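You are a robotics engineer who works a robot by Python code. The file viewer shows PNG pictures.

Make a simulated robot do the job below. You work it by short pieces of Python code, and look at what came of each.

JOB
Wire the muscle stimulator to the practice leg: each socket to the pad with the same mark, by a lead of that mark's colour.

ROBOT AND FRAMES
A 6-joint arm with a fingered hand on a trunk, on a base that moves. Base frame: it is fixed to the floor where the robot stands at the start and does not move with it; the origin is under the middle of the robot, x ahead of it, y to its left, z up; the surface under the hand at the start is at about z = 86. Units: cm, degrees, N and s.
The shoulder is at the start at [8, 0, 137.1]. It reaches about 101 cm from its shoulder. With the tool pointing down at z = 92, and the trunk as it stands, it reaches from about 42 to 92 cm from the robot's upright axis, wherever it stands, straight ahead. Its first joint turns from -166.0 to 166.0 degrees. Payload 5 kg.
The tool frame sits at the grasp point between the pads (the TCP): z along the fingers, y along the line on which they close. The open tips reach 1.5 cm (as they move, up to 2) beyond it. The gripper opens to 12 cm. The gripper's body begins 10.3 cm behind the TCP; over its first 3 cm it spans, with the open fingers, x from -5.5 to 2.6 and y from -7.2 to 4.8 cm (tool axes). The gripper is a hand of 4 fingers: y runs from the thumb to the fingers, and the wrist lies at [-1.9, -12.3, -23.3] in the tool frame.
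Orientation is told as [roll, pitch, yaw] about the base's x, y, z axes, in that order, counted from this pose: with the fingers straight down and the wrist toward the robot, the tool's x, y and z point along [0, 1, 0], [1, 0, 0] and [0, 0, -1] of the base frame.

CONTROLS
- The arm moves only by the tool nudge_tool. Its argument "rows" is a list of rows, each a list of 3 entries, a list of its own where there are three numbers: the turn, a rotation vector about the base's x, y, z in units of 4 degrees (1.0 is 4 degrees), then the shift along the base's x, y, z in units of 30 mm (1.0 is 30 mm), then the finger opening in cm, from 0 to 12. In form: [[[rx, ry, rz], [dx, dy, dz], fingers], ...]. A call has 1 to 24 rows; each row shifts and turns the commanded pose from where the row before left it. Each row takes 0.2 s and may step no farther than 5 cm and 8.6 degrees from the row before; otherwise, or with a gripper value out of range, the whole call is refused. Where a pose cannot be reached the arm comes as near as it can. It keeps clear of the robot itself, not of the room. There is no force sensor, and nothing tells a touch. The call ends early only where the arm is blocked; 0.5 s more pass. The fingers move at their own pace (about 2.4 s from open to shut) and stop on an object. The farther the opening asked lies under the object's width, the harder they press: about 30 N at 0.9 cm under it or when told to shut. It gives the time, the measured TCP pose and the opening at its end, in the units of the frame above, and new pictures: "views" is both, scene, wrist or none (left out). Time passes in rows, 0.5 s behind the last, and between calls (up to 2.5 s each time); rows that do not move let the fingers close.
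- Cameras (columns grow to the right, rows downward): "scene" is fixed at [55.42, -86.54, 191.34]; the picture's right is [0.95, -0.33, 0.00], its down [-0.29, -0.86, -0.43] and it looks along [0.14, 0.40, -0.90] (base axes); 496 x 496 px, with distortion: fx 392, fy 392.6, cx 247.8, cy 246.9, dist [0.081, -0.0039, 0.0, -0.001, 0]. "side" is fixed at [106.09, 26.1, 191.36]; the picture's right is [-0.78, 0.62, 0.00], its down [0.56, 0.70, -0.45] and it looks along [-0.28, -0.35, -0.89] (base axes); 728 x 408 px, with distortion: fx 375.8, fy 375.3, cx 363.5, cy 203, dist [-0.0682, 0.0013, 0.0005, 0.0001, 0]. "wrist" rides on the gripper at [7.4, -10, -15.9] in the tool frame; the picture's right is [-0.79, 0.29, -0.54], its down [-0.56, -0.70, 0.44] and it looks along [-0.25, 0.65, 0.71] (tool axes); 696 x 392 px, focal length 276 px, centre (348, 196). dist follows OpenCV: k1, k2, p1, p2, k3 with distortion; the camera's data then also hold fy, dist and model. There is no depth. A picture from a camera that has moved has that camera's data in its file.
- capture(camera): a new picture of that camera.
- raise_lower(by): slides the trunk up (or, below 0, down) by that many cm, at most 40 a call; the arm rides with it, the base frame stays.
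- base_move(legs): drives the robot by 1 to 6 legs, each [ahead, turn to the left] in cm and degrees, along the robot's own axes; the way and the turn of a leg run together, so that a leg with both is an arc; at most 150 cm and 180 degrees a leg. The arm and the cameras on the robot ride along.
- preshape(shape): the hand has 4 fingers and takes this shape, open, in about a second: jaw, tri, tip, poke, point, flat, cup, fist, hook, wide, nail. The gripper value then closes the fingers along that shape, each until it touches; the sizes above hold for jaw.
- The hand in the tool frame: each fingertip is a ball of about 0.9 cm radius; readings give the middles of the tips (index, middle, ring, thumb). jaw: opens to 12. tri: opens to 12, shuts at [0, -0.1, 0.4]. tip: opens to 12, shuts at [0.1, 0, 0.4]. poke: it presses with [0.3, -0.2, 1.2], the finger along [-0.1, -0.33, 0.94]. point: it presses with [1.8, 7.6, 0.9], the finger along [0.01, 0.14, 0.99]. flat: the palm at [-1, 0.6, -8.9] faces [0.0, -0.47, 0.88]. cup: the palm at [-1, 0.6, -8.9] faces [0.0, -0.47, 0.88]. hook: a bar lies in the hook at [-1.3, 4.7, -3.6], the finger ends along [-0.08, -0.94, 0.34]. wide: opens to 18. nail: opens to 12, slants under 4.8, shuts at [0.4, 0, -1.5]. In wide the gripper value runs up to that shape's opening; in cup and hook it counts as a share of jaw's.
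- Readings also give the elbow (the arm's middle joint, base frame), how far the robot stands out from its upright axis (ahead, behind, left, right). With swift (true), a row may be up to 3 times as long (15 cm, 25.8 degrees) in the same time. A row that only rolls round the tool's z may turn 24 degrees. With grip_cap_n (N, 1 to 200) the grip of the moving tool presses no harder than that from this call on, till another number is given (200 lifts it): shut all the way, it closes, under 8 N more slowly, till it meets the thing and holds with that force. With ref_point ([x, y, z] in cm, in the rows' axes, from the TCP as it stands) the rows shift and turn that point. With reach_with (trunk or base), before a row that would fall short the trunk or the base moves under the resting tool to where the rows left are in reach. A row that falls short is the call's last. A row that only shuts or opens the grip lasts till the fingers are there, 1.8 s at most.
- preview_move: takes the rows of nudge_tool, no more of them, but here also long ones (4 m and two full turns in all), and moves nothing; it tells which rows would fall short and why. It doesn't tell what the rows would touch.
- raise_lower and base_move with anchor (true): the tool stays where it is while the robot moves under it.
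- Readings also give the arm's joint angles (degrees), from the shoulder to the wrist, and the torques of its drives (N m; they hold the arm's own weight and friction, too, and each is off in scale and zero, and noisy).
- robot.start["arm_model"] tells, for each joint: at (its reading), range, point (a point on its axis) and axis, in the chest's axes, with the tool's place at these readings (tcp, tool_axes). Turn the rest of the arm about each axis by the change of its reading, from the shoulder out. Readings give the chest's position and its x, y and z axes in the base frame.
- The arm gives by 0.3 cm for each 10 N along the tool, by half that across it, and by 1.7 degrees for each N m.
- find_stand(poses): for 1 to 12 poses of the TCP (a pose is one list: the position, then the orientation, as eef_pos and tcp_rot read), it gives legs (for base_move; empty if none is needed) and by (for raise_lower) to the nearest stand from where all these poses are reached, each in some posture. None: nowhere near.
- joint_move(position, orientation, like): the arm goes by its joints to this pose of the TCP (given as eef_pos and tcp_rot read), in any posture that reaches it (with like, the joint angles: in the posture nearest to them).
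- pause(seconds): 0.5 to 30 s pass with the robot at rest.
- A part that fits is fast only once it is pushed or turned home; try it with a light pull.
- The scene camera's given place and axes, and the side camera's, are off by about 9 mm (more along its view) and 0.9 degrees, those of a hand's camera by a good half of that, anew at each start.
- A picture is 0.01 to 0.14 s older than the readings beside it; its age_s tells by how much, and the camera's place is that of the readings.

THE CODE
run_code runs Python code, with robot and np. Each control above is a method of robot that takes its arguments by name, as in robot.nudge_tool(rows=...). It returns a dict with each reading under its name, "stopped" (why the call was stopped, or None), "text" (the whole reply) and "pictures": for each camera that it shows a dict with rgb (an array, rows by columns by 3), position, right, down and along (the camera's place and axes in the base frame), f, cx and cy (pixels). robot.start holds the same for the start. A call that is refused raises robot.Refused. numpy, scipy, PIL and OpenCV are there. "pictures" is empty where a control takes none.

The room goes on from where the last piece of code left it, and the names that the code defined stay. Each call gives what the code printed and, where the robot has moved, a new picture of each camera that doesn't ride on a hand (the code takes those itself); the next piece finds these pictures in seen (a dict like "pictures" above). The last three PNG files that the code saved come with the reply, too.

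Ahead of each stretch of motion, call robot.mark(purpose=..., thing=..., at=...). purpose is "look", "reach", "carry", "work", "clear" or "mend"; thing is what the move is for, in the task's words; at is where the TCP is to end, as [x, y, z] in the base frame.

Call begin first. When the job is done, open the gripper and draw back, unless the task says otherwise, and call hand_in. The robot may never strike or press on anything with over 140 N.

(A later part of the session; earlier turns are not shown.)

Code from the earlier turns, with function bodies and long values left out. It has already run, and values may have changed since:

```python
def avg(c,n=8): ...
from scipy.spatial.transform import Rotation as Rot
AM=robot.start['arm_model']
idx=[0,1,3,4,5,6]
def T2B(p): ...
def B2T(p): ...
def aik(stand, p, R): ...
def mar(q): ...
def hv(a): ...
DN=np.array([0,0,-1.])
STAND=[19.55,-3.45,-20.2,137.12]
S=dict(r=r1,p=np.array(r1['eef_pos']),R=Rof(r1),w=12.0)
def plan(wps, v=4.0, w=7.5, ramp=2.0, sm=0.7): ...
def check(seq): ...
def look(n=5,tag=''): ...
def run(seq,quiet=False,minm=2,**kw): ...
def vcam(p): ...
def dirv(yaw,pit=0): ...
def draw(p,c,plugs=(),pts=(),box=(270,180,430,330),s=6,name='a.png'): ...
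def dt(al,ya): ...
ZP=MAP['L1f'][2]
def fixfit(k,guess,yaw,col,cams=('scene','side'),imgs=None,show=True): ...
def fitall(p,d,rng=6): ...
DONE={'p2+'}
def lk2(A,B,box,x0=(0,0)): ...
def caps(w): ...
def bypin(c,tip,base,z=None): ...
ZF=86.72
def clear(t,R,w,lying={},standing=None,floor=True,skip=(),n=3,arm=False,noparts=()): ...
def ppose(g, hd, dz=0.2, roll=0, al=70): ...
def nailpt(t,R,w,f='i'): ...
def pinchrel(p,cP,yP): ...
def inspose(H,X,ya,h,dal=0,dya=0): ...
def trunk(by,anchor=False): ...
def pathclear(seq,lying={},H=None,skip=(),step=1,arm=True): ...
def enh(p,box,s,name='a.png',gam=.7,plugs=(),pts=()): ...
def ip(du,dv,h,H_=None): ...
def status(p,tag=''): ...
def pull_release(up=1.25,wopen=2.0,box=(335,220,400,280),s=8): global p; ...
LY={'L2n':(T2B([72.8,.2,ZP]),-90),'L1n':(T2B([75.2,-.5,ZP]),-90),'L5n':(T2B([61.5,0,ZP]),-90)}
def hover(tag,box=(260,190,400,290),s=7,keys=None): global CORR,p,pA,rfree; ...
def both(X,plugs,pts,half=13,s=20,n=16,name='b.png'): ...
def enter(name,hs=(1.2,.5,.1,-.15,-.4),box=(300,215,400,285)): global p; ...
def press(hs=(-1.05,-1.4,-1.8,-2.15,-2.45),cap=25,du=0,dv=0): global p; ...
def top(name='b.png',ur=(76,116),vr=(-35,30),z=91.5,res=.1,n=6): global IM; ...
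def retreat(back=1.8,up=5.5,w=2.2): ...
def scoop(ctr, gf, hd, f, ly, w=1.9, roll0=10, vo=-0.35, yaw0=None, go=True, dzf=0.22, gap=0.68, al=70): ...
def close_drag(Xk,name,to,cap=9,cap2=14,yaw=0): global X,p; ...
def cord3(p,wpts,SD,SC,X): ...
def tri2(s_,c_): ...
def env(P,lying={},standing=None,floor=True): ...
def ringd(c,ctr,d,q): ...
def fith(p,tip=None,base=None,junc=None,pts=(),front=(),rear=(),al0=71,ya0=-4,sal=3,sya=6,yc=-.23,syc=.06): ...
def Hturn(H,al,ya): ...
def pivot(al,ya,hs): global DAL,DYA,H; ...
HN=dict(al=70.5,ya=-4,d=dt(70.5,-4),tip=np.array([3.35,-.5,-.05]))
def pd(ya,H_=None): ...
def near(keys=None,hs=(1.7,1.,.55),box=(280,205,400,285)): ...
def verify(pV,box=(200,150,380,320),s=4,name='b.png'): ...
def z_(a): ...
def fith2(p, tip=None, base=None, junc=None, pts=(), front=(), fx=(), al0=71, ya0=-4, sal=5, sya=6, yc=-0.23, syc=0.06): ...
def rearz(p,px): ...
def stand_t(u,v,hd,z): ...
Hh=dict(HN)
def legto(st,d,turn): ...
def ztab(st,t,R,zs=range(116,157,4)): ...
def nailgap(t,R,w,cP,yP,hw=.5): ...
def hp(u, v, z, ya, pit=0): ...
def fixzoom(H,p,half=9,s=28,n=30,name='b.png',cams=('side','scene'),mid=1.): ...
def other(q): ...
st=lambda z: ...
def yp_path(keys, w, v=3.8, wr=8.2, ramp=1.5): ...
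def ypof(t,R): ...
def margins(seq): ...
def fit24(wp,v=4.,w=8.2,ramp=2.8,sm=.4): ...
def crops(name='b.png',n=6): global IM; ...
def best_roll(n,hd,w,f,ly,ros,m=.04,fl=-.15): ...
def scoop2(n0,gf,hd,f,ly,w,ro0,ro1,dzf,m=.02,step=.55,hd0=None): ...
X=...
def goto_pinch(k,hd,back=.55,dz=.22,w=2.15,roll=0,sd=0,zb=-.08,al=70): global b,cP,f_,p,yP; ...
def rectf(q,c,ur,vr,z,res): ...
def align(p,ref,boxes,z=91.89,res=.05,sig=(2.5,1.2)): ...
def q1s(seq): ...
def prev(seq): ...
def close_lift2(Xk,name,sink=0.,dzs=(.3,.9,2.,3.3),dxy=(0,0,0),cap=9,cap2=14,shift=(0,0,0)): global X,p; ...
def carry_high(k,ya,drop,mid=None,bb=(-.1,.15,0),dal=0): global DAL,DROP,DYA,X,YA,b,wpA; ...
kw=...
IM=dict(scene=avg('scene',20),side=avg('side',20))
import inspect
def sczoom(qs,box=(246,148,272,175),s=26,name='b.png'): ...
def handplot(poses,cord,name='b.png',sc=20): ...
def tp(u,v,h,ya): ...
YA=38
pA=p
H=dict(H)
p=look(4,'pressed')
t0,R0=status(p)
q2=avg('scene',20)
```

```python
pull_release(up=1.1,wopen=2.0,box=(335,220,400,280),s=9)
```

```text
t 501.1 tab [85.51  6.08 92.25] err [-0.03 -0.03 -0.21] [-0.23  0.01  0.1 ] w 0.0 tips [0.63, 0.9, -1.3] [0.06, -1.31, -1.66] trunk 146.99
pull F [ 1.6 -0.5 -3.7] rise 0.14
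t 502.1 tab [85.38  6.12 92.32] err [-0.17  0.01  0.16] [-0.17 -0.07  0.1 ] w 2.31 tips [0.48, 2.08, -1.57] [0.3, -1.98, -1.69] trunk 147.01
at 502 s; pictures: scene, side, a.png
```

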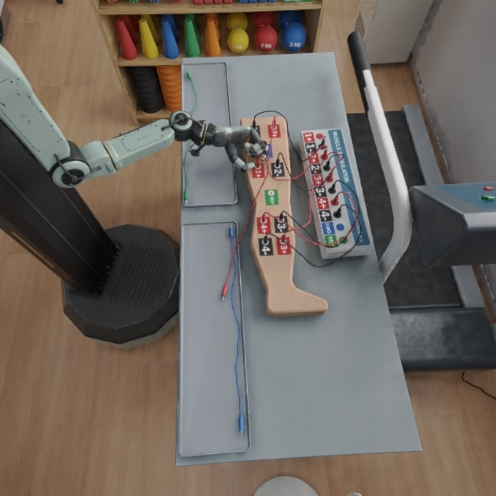

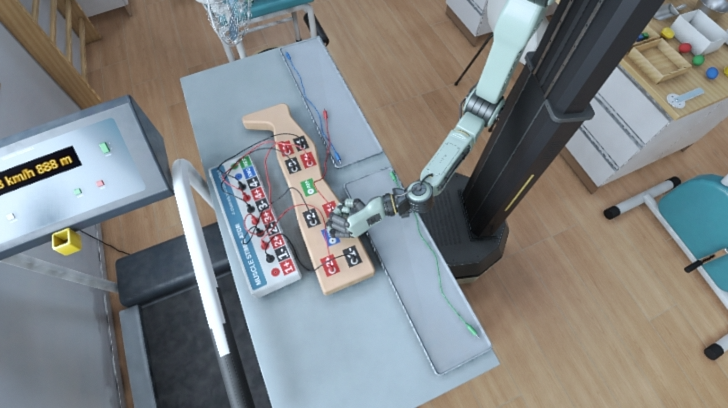

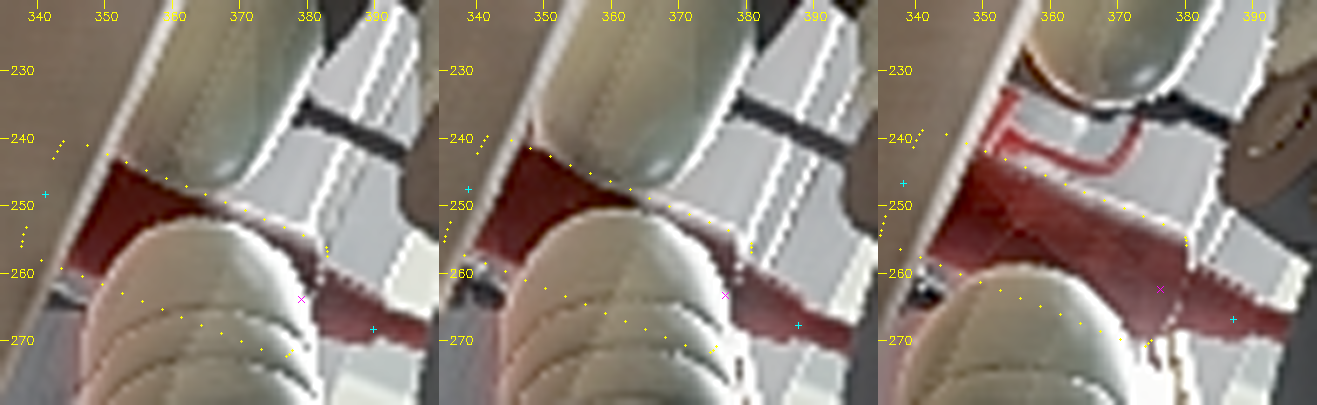

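```python
DONE.add('p1+')
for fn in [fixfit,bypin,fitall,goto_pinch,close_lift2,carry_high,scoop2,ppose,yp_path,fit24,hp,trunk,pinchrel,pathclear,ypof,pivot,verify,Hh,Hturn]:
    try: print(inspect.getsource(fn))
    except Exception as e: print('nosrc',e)
print({k:(B2T(v[0]),v[1]) for k,v in LY.items()},HN)
top('b.png',ur=(60,84),vr=(-72,-8),z=87.3,res=.085,n=12)
```

```text
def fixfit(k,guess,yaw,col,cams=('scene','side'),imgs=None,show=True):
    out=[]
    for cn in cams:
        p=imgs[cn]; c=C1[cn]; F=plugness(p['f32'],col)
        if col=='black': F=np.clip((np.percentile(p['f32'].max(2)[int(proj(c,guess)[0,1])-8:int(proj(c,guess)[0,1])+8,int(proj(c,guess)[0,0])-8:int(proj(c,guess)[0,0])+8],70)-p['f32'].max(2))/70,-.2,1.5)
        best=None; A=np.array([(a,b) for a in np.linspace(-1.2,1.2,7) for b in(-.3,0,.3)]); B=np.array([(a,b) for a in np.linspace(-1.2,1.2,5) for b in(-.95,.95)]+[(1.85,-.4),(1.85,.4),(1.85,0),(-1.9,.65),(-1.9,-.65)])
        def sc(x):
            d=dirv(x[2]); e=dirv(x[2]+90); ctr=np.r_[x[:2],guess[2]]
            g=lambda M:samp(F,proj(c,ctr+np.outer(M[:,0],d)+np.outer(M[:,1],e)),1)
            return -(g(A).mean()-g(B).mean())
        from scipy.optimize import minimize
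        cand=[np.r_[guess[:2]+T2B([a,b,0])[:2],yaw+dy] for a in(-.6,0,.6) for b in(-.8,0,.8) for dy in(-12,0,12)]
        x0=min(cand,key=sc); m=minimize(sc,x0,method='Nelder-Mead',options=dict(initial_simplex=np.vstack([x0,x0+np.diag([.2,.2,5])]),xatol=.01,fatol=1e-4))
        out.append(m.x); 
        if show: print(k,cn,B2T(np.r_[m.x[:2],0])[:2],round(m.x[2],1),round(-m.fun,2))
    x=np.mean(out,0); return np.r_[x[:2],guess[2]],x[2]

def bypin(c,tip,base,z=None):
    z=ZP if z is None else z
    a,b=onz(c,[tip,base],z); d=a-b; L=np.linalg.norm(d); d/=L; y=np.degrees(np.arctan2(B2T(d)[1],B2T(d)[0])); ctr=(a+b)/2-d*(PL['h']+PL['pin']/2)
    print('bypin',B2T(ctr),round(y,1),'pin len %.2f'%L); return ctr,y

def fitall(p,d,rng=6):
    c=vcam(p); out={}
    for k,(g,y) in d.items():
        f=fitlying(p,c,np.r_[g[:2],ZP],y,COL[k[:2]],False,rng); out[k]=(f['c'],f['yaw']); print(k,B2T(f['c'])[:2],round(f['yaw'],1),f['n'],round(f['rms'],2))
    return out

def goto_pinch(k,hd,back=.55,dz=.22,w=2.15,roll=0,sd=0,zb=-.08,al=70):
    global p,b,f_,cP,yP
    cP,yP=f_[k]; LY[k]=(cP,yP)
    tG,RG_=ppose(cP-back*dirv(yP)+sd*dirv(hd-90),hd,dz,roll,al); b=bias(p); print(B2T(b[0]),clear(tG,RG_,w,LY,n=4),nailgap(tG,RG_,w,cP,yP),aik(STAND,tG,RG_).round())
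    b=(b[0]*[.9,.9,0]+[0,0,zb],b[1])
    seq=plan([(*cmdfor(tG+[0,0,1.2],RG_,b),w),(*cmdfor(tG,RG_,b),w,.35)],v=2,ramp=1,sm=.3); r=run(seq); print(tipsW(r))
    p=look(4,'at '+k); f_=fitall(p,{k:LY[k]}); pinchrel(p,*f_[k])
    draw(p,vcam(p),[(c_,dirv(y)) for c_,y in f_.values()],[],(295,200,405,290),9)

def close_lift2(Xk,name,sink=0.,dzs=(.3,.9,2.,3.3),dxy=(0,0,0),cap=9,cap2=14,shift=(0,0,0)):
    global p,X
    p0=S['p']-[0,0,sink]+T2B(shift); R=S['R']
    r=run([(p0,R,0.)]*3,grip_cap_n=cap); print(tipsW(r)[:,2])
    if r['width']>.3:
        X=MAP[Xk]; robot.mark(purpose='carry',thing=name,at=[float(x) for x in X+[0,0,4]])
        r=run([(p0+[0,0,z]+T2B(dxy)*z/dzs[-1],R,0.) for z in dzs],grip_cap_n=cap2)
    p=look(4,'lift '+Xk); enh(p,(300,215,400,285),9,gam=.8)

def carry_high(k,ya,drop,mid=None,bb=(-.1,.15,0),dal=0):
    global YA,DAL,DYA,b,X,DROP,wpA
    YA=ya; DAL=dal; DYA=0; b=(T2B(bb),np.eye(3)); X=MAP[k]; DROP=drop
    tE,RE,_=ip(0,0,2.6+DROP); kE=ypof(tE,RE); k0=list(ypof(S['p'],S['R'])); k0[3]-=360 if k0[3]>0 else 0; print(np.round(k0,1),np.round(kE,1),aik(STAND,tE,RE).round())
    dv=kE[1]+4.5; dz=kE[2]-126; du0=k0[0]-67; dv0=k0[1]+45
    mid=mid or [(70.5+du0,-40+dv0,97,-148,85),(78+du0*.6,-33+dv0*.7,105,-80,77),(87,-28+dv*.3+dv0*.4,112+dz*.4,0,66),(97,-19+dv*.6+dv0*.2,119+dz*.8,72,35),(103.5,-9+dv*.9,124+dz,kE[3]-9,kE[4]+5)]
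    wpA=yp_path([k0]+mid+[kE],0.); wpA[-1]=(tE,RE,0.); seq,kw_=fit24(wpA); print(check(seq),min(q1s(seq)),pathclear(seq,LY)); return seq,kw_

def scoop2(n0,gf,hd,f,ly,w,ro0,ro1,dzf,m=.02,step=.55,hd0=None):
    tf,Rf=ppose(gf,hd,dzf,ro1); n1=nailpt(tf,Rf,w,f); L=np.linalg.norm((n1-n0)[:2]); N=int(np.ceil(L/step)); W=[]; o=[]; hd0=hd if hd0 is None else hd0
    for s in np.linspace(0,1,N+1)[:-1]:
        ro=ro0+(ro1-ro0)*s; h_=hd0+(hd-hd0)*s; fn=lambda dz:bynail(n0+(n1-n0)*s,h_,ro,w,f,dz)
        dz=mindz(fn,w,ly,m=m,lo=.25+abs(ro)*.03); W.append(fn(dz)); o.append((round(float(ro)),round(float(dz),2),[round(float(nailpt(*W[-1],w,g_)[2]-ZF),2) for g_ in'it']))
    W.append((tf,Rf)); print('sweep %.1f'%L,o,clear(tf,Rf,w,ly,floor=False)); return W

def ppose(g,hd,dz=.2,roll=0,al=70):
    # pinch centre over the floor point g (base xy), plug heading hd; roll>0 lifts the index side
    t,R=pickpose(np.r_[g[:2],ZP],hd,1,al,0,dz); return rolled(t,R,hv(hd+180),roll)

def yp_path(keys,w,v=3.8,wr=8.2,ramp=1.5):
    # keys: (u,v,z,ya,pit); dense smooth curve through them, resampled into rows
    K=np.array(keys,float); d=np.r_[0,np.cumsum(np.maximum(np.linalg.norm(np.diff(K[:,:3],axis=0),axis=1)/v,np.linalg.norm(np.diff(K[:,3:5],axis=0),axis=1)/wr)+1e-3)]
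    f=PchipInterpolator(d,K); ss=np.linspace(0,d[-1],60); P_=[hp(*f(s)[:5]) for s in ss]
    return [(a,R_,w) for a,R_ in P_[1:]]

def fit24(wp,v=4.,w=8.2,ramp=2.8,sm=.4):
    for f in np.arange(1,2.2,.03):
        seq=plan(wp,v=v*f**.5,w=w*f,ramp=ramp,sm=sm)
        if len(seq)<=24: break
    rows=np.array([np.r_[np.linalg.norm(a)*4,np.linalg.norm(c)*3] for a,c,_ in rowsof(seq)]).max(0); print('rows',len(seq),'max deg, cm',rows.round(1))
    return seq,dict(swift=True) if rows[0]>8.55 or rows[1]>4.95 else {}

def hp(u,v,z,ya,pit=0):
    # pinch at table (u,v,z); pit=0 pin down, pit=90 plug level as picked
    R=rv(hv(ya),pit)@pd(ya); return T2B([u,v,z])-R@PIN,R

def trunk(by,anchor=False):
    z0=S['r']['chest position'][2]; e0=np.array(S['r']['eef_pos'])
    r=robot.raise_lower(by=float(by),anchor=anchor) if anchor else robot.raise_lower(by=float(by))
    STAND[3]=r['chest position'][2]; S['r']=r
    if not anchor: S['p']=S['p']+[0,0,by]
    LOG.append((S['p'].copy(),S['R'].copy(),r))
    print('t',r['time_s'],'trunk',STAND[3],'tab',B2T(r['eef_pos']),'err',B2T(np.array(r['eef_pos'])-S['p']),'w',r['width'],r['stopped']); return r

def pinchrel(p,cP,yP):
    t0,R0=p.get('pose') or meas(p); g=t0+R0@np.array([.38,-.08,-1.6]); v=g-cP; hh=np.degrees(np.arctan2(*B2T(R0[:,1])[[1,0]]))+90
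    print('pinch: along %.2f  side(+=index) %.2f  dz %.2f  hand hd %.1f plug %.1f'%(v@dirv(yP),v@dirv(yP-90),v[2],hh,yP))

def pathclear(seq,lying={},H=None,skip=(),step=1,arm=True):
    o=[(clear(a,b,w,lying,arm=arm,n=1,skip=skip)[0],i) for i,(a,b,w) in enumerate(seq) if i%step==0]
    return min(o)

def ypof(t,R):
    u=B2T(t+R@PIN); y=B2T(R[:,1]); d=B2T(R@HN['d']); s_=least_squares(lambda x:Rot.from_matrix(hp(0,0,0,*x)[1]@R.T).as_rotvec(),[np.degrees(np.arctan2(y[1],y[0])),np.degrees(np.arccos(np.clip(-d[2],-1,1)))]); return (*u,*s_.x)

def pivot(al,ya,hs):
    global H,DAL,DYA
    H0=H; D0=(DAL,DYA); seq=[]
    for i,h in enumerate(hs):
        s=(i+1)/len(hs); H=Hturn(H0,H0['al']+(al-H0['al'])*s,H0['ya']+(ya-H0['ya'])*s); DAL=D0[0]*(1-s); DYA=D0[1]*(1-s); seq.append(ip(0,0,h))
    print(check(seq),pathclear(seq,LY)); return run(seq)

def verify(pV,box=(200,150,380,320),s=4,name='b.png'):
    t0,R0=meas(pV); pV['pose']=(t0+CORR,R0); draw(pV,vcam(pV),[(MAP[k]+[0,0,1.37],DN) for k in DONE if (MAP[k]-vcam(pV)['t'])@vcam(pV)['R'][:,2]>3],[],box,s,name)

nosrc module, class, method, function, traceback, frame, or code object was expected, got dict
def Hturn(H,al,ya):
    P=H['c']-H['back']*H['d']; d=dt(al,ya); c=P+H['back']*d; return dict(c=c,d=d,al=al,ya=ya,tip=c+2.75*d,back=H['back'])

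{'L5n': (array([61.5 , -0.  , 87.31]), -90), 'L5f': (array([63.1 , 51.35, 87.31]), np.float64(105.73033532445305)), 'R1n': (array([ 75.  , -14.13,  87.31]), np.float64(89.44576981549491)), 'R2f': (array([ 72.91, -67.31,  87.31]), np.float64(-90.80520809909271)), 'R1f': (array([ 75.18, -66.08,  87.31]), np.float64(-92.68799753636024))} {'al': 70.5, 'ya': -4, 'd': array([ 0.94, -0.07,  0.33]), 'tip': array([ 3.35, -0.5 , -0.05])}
at 502 s; pictures: b.png
```

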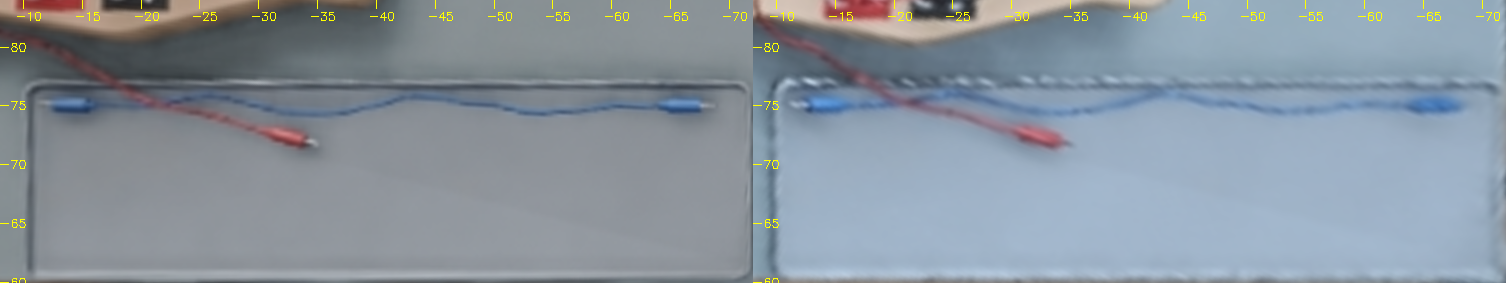

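```python
cF,yF=fixfit('R2f',T2B([72.2,-32.4,ZP]),-107,'red',imgs=IM); cF=cF+T2B([.3,0,0]); LY['R2f']=(cF,yF); print(B2T(cF),yF)
st0=list(STAND); print(STAND)
for tr in (150,153,155.8):
  STAND[3]=tr
  for hd in(-75,-80,-85,-90,-100):
    for ro in (0,-6,-12):
        t,R=ppose(cF-.55*dirv(yF),hd,.25+abs(ro)*.02,ro); q=aik(STAND,t,R)
        print(tr,hd,ro,None if q is None else (q.round().astype(int).tolist(),round(float(mar(q)),0)),clear(t,R,2.15,LY,n=3,arm=True,floor=False),nailgap(t,R,2.15,cF,yF))
STAND[3]=st0[3]
```

```text
R2f scene [ 72.44 -32.43] -103.4 0.65
R2f side [ 72.41 -32.62] -101.3 0.65
[ 72.72 -32.52  87.31] -102.38737069412909
[np.float64(24.12), np.float64(-5.66), np.float64(-32.26289605483938), 147.01]
150 -75 0 ([3, 23, 62, -36, -106, 148], 9.0) [(-0.57, 'rimR', 'th1'), (0.14, 'R2f', 'th1'), (4.92, 'leg', 'th2')] [np.float64(0.15), np.float64(0.26)]
150 -75 -6 ([4, 20, 69, -33, -104, 148], 11.0) [(-0.07, 'rimR', 'th1'), (0.2, 'R2f', 'th1'), (5.31, 'leg', 'th2')] [np.float64(0.08), np.float64(0.34)]
150 -75 -12 ([5, 17, 76, -29, -102, 147], 13.0) [(0.23, 'R2f', 'idx1'), (0.42, 'rimR', 'th1'), (5.79, 'leg', 'th2')] [np.float64(-0.01), np.float64(0.41)]
150 -80 0 ([3, 25, 58, -34, -107, 153], 8.0) [(-0.58, 'rimR', 'th1'), (0.2, 'R2f', 'th1'), (4.79, 'leg', 'th2')] [np.float64(0.27), np.float64(0.33)]
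150 -80 -6 ([4, 22, 66, -32, -106, 152], 9.0) [(-0.1, 'rimR', 'th1'), (0.26, 'R2f', 'th1'), (5.18, 'leg', 'th2')] [np.float64(0.19), np.float64(0.42)]
150 -80 -12 ([6, 18, 73, -29, -104, 152], 11.0) [(0.32, 'R2f', 'idx1'), (0.39, 'rimR', 'th1'), (5.67, 'leg', 'th2')] [np.float64(0.11), np.float64(0.49)]
150 -85 0 ([4, 28, 54, -32, -108, 158], 7.0) [(-0.61, 'rimR', 'th1'), (0.27, 'R2f', 'th1'), (4.7, 'leg', 'th2')] [np.float64(0.38), np.float64(0.4)]
150 -85 -6 ([5, 24, 63, -30, -107, 157], 8.0) [(-0.12, 'rimR', 'th1'), (0.33, 'R2f', 'th1'), (5.08, 'leg', 'th2')] [np.float64(0.3), np.float64(0.49)]
150 -85 -12 ([6, 20, 71, -27, -105, 157], 10.0) [(0.37, 'rimR', 'th1'), (0.39, 'R2f', 'idx1'), (5.57, 'leg', 'th2')] [np.float64(0.21), np.float64(0.56)]
150 -90 0 ([4, 30, 50, -30, -109, 163], 6.0) [(-0.63, 'rimR', 'th1'), (0.32, 'R2f', 'th1'), (4.65, 'leg', 'thenar')] [np.float64(0.49), np.float64(0.46)]
150 -90 -6 ([5, 26, 60, -28, -108, 162], 7.0) [(-0.13, 'rimR', 'th1'), (0.38, 'R2f', 'th1'), (5.03, 'leg', 'th2')] [np.float64(0.41), np.float64(0.55)]
150 -90 -12 ([6, 22, 68, -26, -106, 162], 9.0) [(0.35, 'rimR', 'th1'), (0.44, 'R2f', 'idx1'), (5.51, 'leg', 'th2')] [np.float64(0.31), np.float64(0.62)]
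150 -100 0 ([6, 36, 40, -25, -109, 172], -0.0) [(-0.63, 'rimR', 'th1'), (0.4, 'R2f', 'th1'), (4.59, 'leg', 'thenar')] [np.float64(0.67), np.float64(0.55)]
150 -100 -6 ([6, 30, 53, -24, -110, 171], 1.0) [(-0.13, 'rimR', 'th1'), (0.45, 'R2f', 'th1'), (5.01, 'leg', 'th2')] [np.float64(0.59), np.float64(0.64)]
150 -100 -12 ([7, 25, 62, -23, -108, 171], 1.0) [(0.35, 'rimR', 'th1'), (0.51, 'R2f', 'idx1'), (5.48, 'leg', 'th2')] [np.float64(0.46), np.float64(0.69)]
153 -75 0 ([3, 24, 55, -35, -101, 152], 14.0) [(-0.57, 'rimR', 'th1'), (0.14, 'R2f', 'th1'), (4.92, 'leg', 'th2')] [np.float64(0.15), np.float64(0.26)]
153 -75 -6 ([4, 20, 63, -32, -99, 151], 16.0) [(-0.07, 'rimR', 'th1'), (0.2, 'R2f', 'th1'), (5.31, 'leg', 'th2')] [np.float64(0.08), np.float64(0.34)]
153 -75 -12 ([5, 17, 70, -29, -97, 150], 18.0) [(0.23, 'R2f', 'idx1'), (0.42, 'rimR', 'th1'), (5.79, 'leg', 'th2')] [np.float64(-0.01), np.float64(0.41)]
153 -80 0 ([3, 27, 50, -33, -102, 157], 13.0) [(-0.58, 'rimR', 'th1'), (0.2, 'R2f', 'th1'), (4.79, 'leg', 'th2')] [np.float64(0.27), np.float64(0.33)]
153 -80 -6 ([4, 23, 60, -31, -101, 155], 14.0) [(-0.1, 'rimR', 'th1'), (0.26, 'R2f', 'th1'), (5.18, 'leg', 'th2')] [np.float64(0.19), np.float64(0.42)]
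153 -80 -12 ([6, 19, 67, -28, -99, 155], 16.0) [(0.32, 'R2f', 'idx1'), (0.39, 'rimR', 'th1'), (5.67, 'leg', 'th2')] [np.float64(0.11), np.float64(0.49)]
153 -85 0 ([4, 30, 45, -31, -102, 162], 10.0) [(-0.61, 'rimR', 'th1'), (0.27, 'R2f', 'th1'), (4.7, 'leg', 'th2')] [np.float64(0.38), np.float64(0.4)]
153 -85 -6 ([5, 25, 56, -29, -102, 160], 12.0) [(-0.12, 'rimR', 'th1'), (0.33, 'R2f', 'th1'), (5.08, 'leg', 'th2')] [np.float64(0.3), np.float64(0.49)]
153 -85 -12 ([6, 21, 64, -27, -100, 159], 13.0) [(0.37, 'rimR', 'th1'), (0.39, 'R2f', 'idx1'), (5.57, 'leg', 'th2')] [np.float64(0.21), np.float64(0.56)]
153 -90 0 ([4, 33, 40, -29, -103, 166], 6.0) [(-0.63, 'rimR', 'th1'), (0.32, 'R2f', 'th1'), (4.65, 'leg', 'thenar')] [np.float64(0.49), np.float64(0.46)]
153 -90 -6 ([5, 27, 52, -28, -103, 165], 7.0) [(-0.13, 'rimR', 'th1'), (0.38, 'R2f', 'th1'), (5.03, 'leg', 'th2')] [np.float64(0.41), np.float64(0.55)]
153 -90 -12 ([6, 23, 61, -25, -101, 164], 8.0) [(0.35, 'rimR', 'th1'), (0.44, 'R2f', 'idx1'), (5.51, 'leg', 'th2')] [np.float64(0.31), np.float64(0.62)]
153 -100 0 ([6, 41, 25, -24, -100, 177], -5.0) [(-0.63, 'rimR', 'th1'), (0.4, 'R2f', 'th1'), (4.59, 'leg', 'thenar')] [np.float64(0.67), np.float64(0.55)]
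153 -100 -6 ([6, 32, 44, -23, -103, 174], -2.0) [(-0.13, 'rimR', 'th1'), (0.45, 'R2f', 'th1'), (5.01, 'leg', 'th2')] [np.float64(0.59), np.float64(0.64)]
153 -100 -12 ([7, 26, 55, -22, -103, 174], -2.0) [(0.35, 'rimR', 'th1'), (0.51, 'R2f', 'idx1'), (5.48, 'leg', 'th2')] [np.float64(0.46), np.float64(0.69)]
155.8 -75 0 ([3, 27, 46, -35, -95, 156], 16.0) [(-0.57, 'rimR', 'th1'), (0.14, 'R2f', 'th1'), (4.92, 'leg', 'th2')] [np.float64(0.15), np.float64(0.26)]
155.8 -75 -6 ([4, 22, 56, -32, -95, 154], 18.0) [(-0.07, 'rimR', 'th1'), (0.2, 'R2f', 'th1'), (5.31, 'leg', 'th2')] [np.float64(0.08), np.float64(0.34)]
155.8 -75 -12 ([5, 18, 63, -29, -93, 152], 20.0) [(0.23, 'R2f', 'idx1'), (0.42, 'rimR', 'th1'), (5.79, 'leg', 'th2')] [np.float64(-0.01), np.float64(0.41)]
155.8 -80 0 ([3, 30, 40, -33, -96, 161], 11.0) [(-0.58, 'rimR', 'th1'), (0.2, 'R2f', 'th1'), (4.79, 'leg', 'th2')] [np.float64(0.27), np.float64(0.33)]
155.8 -80 -6 ([4, 24, 52, -30, -96, 158], 14.0) [(-0.1, 'rimR', 'th1'), (0.26, 'R2f', 'th1'), (5.18, 'leg', 'th2')] [np.float64(0.19), np.float64(0.42)]
155.8 -80 -12 ([6, 20, 61, -28, -94, 157], 15.0) [(0.32, 'R2f', 'idx1'), (0.39, 'rimR', 'th1'), (5.67, 'leg', 'th2')] [np.float64(0.11), np.float64(0.49)]
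155.8 -85 0 ([4, 33, 34, -31, -96, 166], 6.0) [(-0.61, 'rimR', 'th1'), (0.27, 'R2f', 'th1'), (4.7, 'leg', 'th2')] [np.float64(0.38), np.float64(0.4)]
155.8 -85 -6 ([5, 27, 48, -29, -96, 163], 9.0) [(-0.12, 'rimR', 'th1'), (0.33, 'R2f', 'th1'), (5.08, 'leg', 'th2')] [np.float64(0.3), np.float64(0.49)]
155.8 -85 -12 ([6, 22, 57, -26, -95, 162], 10.0) [(0.37, 'rimR', 'th1'), (0.39, 'R2f', 'idx1'), (5.57, 'leg', 'th2')] [np.float64(0.21), np.float64(0.56)]
155.8 -90 0 ([4, 38, 25, -28, -94, 171], 1.0) [(-0.63, 'rimR', 'th1'), (0.32, 'R2f', 'th1'), (4.65, 'leg', 'thenar')] [np.float64(0.49), np.float64(0.46)]
155.8 -90 -6 ([5, 29, 43, -27, -97, 168], 4.0) [(-0.13, 'rimR', 'th1'), (0.38, 'R2f', 'th1'), (5.03, 'leg', 'th2')] [np.float64(0.41), np.float64(0.55)]
155.8 -90 -12 ([6, 24, 54, -25, -96, 167], 5.0) [(0.35, 'rimR', 'th1'), (0.44, 'R2f', 'idx1'), (5.51, 'leg', 'th2')] [np.float64(0.31), np.float64(0.62)]
155.8 -100 0 None [(-0.63, 'rimR', 'th1'), (0.4, 'R2f', 'th1'), (4.59, 'leg', 'thenar')] [np.float64(0.67), np.float64(0.55)]
155.8 -100 -6 ([6, 36, 32, -23, -96, 178], -6.0) [(-0.13, 'rimR', 'th1'), (0.45, 'R2f', 'th1'), (5.01, 'leg', 'th2')] [np.float64(0.59), np.float64(0.64)]
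155.8 -100 -12 ([7, 28, 47, -22, -97, 176], -4.0) [(0.35, 'rimR', 'th1'), (0.51, 'R2f', 'idx1'), (5.48, 'leg', 'th2')] [np.float64(0.46), np.float64(0.69)]
at 502 s; pictures: none, as the robot has not moved
```

```python
p0=S['p'].copy(); R=S['R']; f0=hv(YA-90); U=T2B([1,0,0])
wp=[(p0+[0,0,.7]-.9*f0,R,2.2,.35),(p0+[0,0,2.0]-2.3*f0-.6*U,R,2.2,.5),(p0+[0,0,5.]-3*f0-2.5*U,R,2.2,.7)]
seq=plan(wp,v=2.2,ramp=1,sm=.3); print(len(seq),check(seq),q1s(seq),[clear(*s_,LY,n=1,arm=True)[0] for s_ in seq])
robot.mark(purpose='clear',thing='red lead plug in pad 1+',at=[float(x) for x in wp[-1][0]+[0,0,6.5]])
r=run(seq); trunk(6.5)
p=look(4,'after p1+'); verify(p,box=(200,110,400,300),s=5,name='a.png')
top('b.png',ur=(66,112),vr=(-38,28),z=91.4,res=.09,n=12)
```

```text
8 (8, 'margin', np.float64(43.7), 'min|q6|', 44, 'maxstep', 3) [-4, -5, -5, -6, -6, -7, -8, -8] [(0.3, 'p1+', 'th1'), (0.59, 'p1+', 'th1'), (1.21, 'p1+', 'th1'), (1.88, 'leg', 'idx1'), (2.55, 'p1+', 'idx1'), (3.41, 'p1+', 'idx1'), (4.19, 'p1+', 'idx1'), (4.51, 'p1+', 'idx1')]
t 504.2 tab [81.08  8.59 97.21] err [-0.12  0.11  0.05] [-0.15  0.07  0.1 ] w 2.3 tips [0.48, 2.08, -1.57] [0.3, -1.98, -1.69] trunk 147.0
t 505.6 trunk 153.57 tab [ 81.17   8.36 103.83] err [-0.02 -0.11  0.17] w 2.3 None
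at 506 s; pictures: scene, side, a.png, b.png
```

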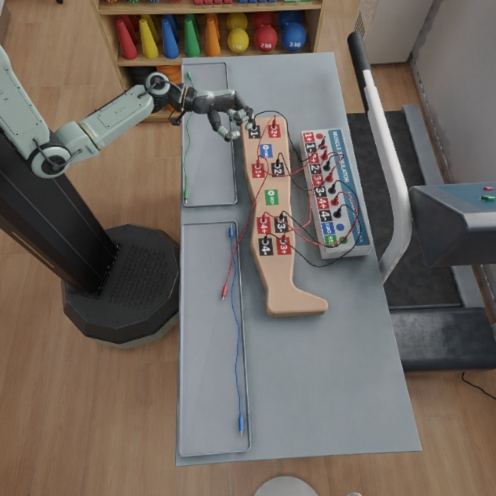

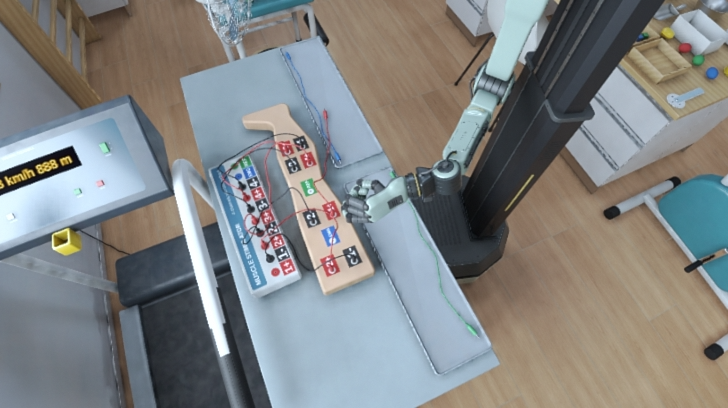

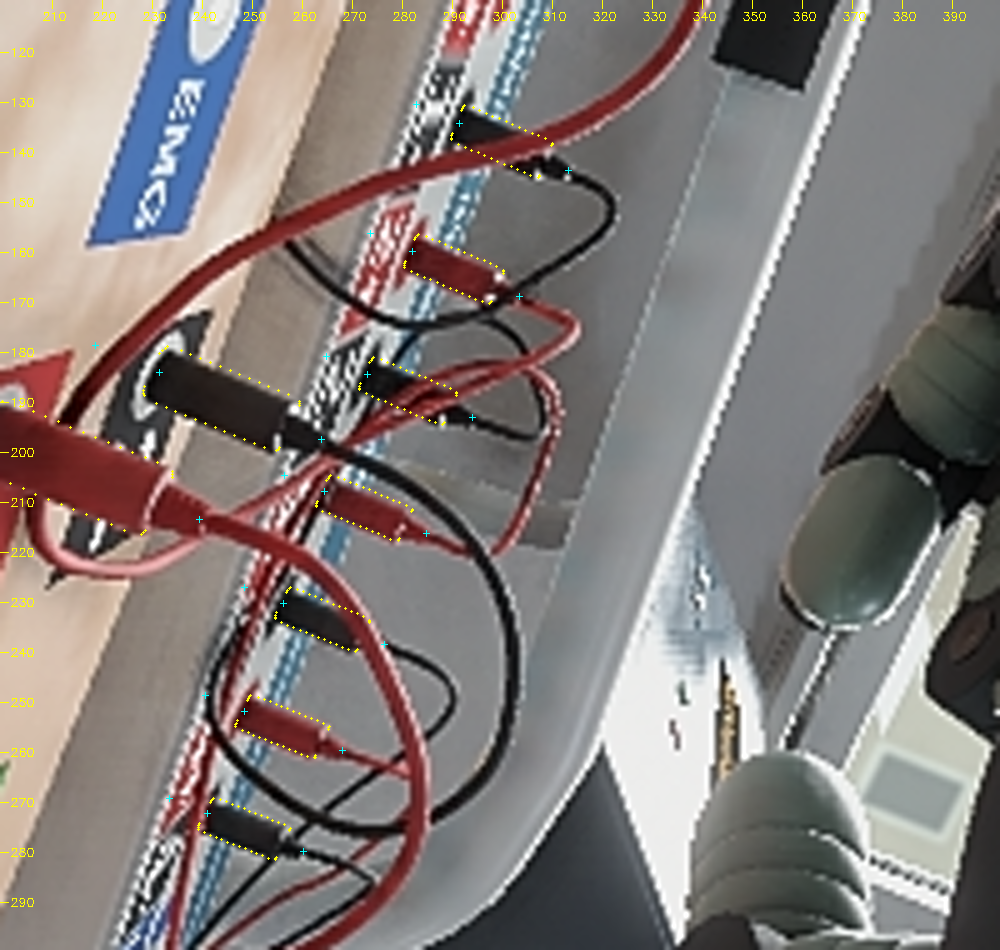

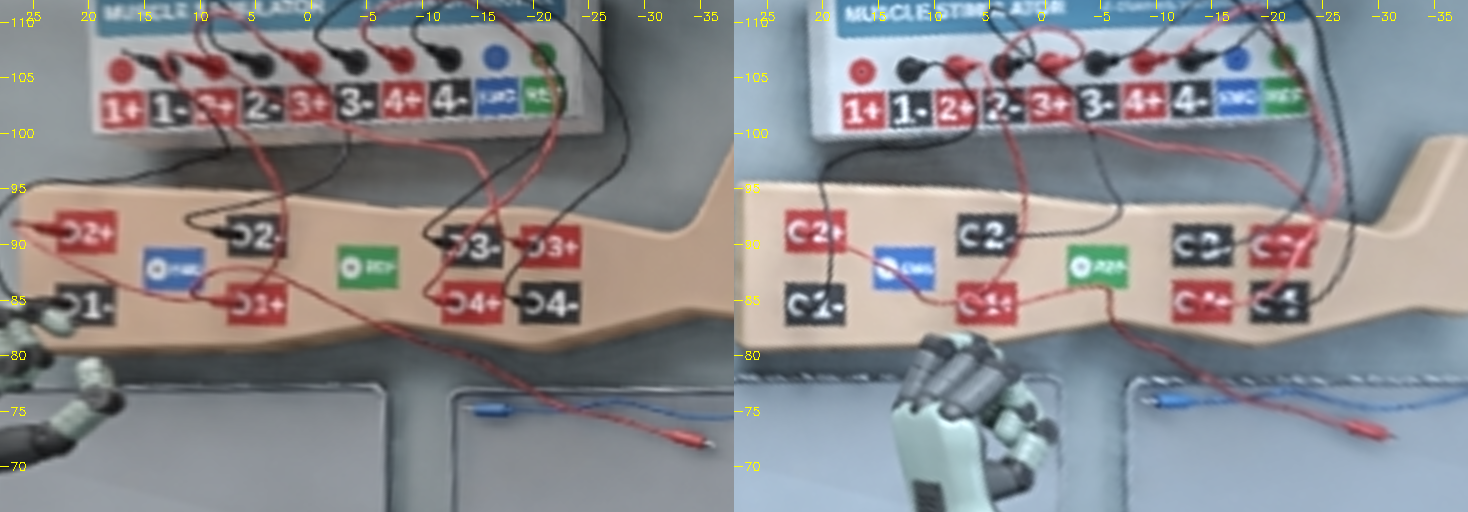

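```python
cF,yF=fixfit('R2f',T2B([72.4,-32.4,ZP]),-103,'red',imgs=IM); cF=cF+T2B([.3,0,0]); LY['R2f']=(cF,yF)
hd=-86; ro0=-11
for u in (71.5,71,70.5,70,69.5):
    t,R=ppose(T2B([u,-32,ZP]),hd,.25,0); print(u,clear(t,R,2.15,{},n=2,floor=False),aik(STAND,t,R).round())
tG,RG=ppose(cF-.55*dirv(yF),hd,.5,ro0); print([round(float(nailpt(tG,RG,2.15,g)[2]-ZF),2) for g in 'it'])
tH=tG+[0,0,3.2]; k1=list(ypof(tH,RG)); k0=list(ypof(S['p'],S['R'])); print(np.round(k0,1),np.round(k1,1))
if k1[3]>0: k1[3]-=360
wp=yp_path([k0,(77.5,-4,106.5,3,36),(74,-17,104.5,-68,67),(72.8,-28,96.5,-142,84),k1],2.15); 
# blend the roll in over the last third
n=len(wp); dR=Rot.from_matrix(RG@wp[-1][1].T).as_rotvec(); dp=tH-wp[-1][0]; print(np.degrees(dR),dp)
loc=Rot.from_matrix(wp[-1][1].T@RG).as_rotvec()
wp2=[]
for i,(a,R_,w_) in enumerate(wp):
    s=np.clip((i/(n-1)-.6)/.4,0,1); s=s*s*(3-2*s); wp2.append((a+dp*s,R_@Rot.from_rotvec(loc*s).as_matrix(),w_))
seq,kw=fit24(wp2); print(check(seq),q1s(seq),pathclear(seq,LY),kw); print(prev(seq))
cordR2=np.array([T2B(x) for x in [(84.7,6.6,97),(86,3,98.5),(86,-1,96),(83,-6,92),(80,-12,90),(76,-20,88.5)]])
def cordclear(seq,cord):
    C=np.vstack([np.linspace(a,b_,8) for a,b_ in zip(cord[:-1],cord[1:])]); o=[]
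    for i,(t,R,w) in enumerate(seq):
        Q,r_,nm=caps(w); P=t+Q@R.T; d=np.linalg.norm(P[:,None]-C[None],axis=2).min(1)-r_; j=d.argmin(); o.append((round(float(d[j]),1),str(nm[j]),i))
    return min(o)
print(cordclear(seq,cordR2))
```

```text
R2f scene [ 72.43 -32.43] -103.2 0.65
R2f side [ 72.42 -32.62] -102.0 0.66
71.5 [(-0.2, 'rimR', 'th1'), (6.03, 'leg', 'th2')] [   4.   28.   48.  -31. -103.  162.]
71 [(0.22, 'rimR', 'th1'), (6.53, 'leg', 'th2')] [   4.   27.   49.  -31. -103.  161.]
70.5 [(0.68, 'rimR', 'th1'), (6.9, 'p4-', 'wrist')] [   5.   26.   51.  -32. -104.  161.]
70 [(1.16, 'rimR', 'th1'), (7.19, 'p4-', 'wrist')] [   5.   25.   52.  -32. -104.  160.]
69.5 [(1.65, 'rimR', 'th1'), (7.49, 'p4-', 'wrist')] [   5.   24.   54.  -32. -105.  160.]
[-0.04, 0.56]
[ 80.1   9.7 103.8  37.5  -2.7] [  72.8  -32.    91.  -171.9   91.3]
[ -1.32 -10.86   0.  ] [ 0.31 -0.04  0.01]
rows 24 max deg, cm [11.4  3.2]
Traceback (most recent call last):
  File "code319", line 15, in <module>
    seq,kw=fit24(wp2); print(check(seq),q1s(seq),pathclear(seq,LY),kw); print(prev(seq))
                             ~~~~~^^^^^
  File "code11", line 36, in check
    qs=np.array(qs); return len(seq),'margin',round(min(mar(q) for q in qs),1),'min|q6|',round(np.abs(qs[:,4]).min()),'maxstep',round(np.abs(np.diff(qs,axis=0)).max()) if len(qs)>1 else 0
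                                                    ~~~^^^^^^^^^^^^^^^^^^^^
  File "code11", line 36, in <genexpr>
    qs=np.array(qs); return len(seq),'margin',round(min(mar(q) for q in qs),1),'min|q6|',round(np.abs(qs[:,4]).min()),'maxstep',round(np.abs(np.diff(qs,axis=0)).max()) if len(qs)>1 else 0
                                                        ~~~^^^
  File "code7", line 23, in mar
    def mar(q): return -99 if q is None else min((q-RG[:,0]).min(),(RG[:,1]-q).min())
                                                  ~^~~~~~~~
ValueError: operands could not be broadcast together with shapes (6,) (3,)
at 506 s; pictures: none, as the robot has not moved
```

```python
RGp=RG.copy()
import linecache
src=linecache.getlines('code7'); print(''.join(src[:26]))
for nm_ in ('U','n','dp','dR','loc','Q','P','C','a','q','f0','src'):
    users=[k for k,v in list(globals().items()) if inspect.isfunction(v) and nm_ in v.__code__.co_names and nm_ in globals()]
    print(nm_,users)
```

```text
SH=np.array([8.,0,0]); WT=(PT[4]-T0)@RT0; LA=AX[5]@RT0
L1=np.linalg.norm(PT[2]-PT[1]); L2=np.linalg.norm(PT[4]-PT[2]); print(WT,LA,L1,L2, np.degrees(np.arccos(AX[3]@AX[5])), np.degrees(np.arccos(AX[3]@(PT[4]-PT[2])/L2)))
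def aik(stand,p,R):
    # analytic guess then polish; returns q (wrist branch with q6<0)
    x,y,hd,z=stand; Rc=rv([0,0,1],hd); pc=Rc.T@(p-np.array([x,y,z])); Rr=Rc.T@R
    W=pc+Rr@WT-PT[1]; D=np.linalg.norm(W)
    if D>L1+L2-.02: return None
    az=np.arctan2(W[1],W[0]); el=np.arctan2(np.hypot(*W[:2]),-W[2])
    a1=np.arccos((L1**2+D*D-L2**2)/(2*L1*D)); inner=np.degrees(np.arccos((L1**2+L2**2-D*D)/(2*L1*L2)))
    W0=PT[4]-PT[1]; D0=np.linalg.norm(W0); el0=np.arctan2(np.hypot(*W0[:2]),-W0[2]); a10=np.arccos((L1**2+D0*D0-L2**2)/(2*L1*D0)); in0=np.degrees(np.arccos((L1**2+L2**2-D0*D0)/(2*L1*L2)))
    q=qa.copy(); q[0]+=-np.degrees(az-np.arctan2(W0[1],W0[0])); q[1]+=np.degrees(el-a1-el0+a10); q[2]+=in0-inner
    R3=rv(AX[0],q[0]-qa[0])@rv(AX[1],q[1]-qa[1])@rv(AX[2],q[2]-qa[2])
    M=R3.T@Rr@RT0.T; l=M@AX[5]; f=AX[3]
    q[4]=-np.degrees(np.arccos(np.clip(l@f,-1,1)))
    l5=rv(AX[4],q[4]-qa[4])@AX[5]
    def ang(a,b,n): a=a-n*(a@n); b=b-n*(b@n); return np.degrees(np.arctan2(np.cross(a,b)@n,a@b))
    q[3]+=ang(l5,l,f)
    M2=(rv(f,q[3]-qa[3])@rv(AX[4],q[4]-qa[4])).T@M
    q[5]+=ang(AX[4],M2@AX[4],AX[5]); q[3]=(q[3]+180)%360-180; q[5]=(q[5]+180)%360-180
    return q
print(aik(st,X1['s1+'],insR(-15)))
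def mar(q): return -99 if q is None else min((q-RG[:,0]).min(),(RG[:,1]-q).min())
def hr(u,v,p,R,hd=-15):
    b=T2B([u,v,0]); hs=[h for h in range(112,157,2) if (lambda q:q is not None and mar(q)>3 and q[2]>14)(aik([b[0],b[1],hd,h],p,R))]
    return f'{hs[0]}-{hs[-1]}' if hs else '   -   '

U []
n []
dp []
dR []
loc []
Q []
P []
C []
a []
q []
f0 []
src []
at 506 s; pictures: none, as the robot has not moved
```

```python
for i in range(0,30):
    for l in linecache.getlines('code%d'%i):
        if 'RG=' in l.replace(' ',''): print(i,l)
print(robot.start['arm_model'])
```

```text
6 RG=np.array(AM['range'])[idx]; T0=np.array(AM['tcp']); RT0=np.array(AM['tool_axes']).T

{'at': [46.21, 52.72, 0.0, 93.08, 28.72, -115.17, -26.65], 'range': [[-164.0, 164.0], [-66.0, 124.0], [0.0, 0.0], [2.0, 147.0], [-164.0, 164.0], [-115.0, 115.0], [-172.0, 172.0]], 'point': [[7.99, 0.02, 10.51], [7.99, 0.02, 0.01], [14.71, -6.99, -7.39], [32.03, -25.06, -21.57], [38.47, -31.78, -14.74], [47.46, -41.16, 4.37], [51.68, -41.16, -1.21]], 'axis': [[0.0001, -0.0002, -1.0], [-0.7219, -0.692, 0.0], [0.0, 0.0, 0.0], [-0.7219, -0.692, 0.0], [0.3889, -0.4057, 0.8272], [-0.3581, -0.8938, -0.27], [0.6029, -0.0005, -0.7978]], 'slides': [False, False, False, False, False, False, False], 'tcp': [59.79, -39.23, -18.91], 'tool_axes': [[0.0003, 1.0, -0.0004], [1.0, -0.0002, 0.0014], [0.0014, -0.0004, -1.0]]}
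at 506 s; pictures: none, as the robot has not moved
```

```python
RG=np.array(AM['range'])[idx]; print(RG)
print(check(seq),q1s(seq),pathclear(seq,LY),kw); print(prev(seq))
cordR2=np.array([T2B(x) for x in [(84.7,6.6,97),(86,3,98.5),(86,-1,96),(83,-6,92),(80,-12,90),(76,-20,88.5)]])
def cordclear(seq,cord):
    C=np.vstack([np.linspace(a,b_,8) for a,b_ in zip(cord[:-1],cord[1:])]); o=[]
    for i,(t,R,w) in enumerate(seq):
        Q,r_,nm=caps(w); P=t+Q@R.T; d=np.linalg.norm(P[:,None]-C[None],axis=2).min(1)-r_; j=d.argmin(); o.append((round(float(d[j]),1),str(nm[j]),i))
    return min(o)
print(cordclear(seq,cordR2)); print([aik(STAND,s_[0],s_[1]).round().astype(int).tolist() for s_ in seq[::2]])
```

```text
[[-164.  164.]
 [ -66.  124.]
 [   2.  147.]
 [-164.  164.]
 [-115.  115.]
 [-172.  172.]]
(24, 'margin', np.float64(4.5), 'min|q6|', 54, 'maxstep', 12) [-9, -9, -9, -8, -6, -5, -3, -2, -1, 0, 0, 1, 2, 3, 4, 6, 8, 10, 12, 14, 16, 18, 20, 21] ((2.17, 'R2f', 'idx1'), 23) {'swift': True}
every row is in reach
fingertips at the last pose, as now bent (base frame): [[59.9, -49.4, 90.6], [62.3, -46.9, 94.3], [63.1, -44.7, 94.5], [64.0, -50.0, 91.5]]
(7.3, 'idx1', 1)
[[-54, -9, 104, -70, -54, -3], [-48, -9, 113, -56, -61, -8], [-37, -6, 120, -41, -74, -8], [-27, -3, 122, -35, -84, 2], [-21, -1, 122, -34, -92, 17], [-16, 0, 120, -35, -97, 34], [-12, 2, 117, -37, -101, 53], [-8, 4, 111, -39, -105, 72], [-4, 8, 103, -38, -109, 93], [0, 12, 94, -34, -110, 115], [4, 16, 82, -30, -109, 138], [5, 20, 70, -28, -106, 155]]
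at 506 s; pictures: scene, side
```

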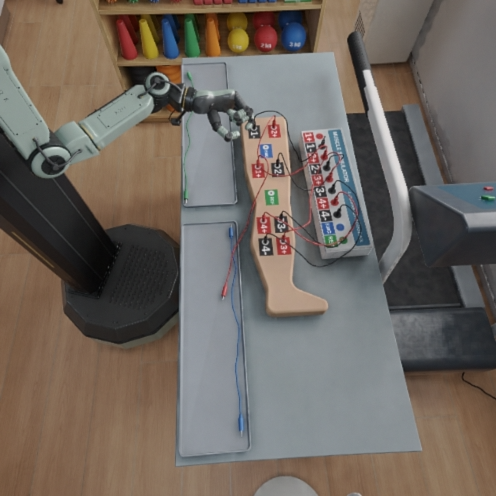

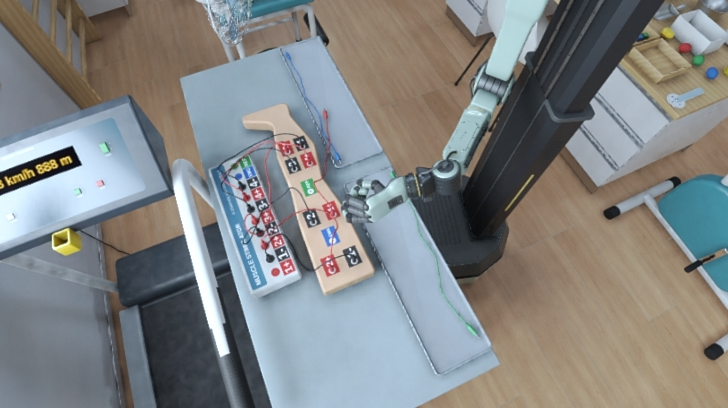

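```python
def swing(keys,tE,RE,w):
    k0=list(ypof(S['p'],S['R'])); k1=list(ypof(tE,RE))
    while k1[3]-keys[-1][3]>180: k1[3]-=360
    while k1[3]-keys[-1][3]<-180: k1[3]+=360
    while k0[3]-keys[0][3]>180: k0[3]-=360
    while k0[3]-keys[0][3]<-180: k0[3]+=360
    wp=yp_path([k0]+list(keys)+[k1],w); n=len(wp); dp=tE-wp[-1][0]; loc=Rot.from_matrix(wp[-1][1].T@RE).as_rotvec()
    tS,RS=hp(*k0); dp0=S['p']-tS; loc0=Rot.from_matrix(RS.T@S['R']).as_rotvec(); o=[]
    sm=lambda s:(lambda x:x*x*(3-2*x))(np.clip(s,0,1))
    for i,(a,R_,w_) in enumerate(wp):
        s=sm((i/(n-1)-.6)/.4); s0=1-sm(i/(n-1)/.3); o.append((a+dp*s+dp0*s0,R_@Rot.from_rotvec(loc*s+loc0*s0).as_matrix(),w_))
    return fit24(o)
seq,kw=swing([(79.5,-6,106,3,38),(77,-21,103,-68,70),(73.8,-30.5,95.5,-142,87)],tH,RGp,2.15)
print(check(seq),min(q1s(seq)),pathclear(seq,LY),cordclear(seq,cordR2),kw)
robot.mark(purpose='reach',thing='other plug of the red lead',at=[float(x) for x in tG])
r=run(seq,minm=5,**kw)
p=look(4,'over R2f'); f_=fitall(p,{'R2f':LY['R2f']})
draw(p,vcam(p),[(c_,dirv(y)) for c_,y in f_.values()],[],(260,150,420,290),7)
```

```text
rows 24 max deg, cm [11.4  3.4]
(24, 'margin', np.float64(9.5), 'min|q6|', 54, 'maxstep', 12) -8 ((2.17, 'R2f', 'idx1'), 23) (6.8, 'idx1', 2) {'swift': True}
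t 510.9 tab [ 72.97 -32.21  89.44] err [-0.12 -0.05  0.05] [-0.01  0.2  -0.1 ] w 2.32 tips [0.48, 2.08, -1.57] [0.3, -1.98, -1.69] trunk 153.57
R2f [ 72.59 -32.57] -104.3 26 0.1
at 511 s; pictures: scene, side, a.png
```

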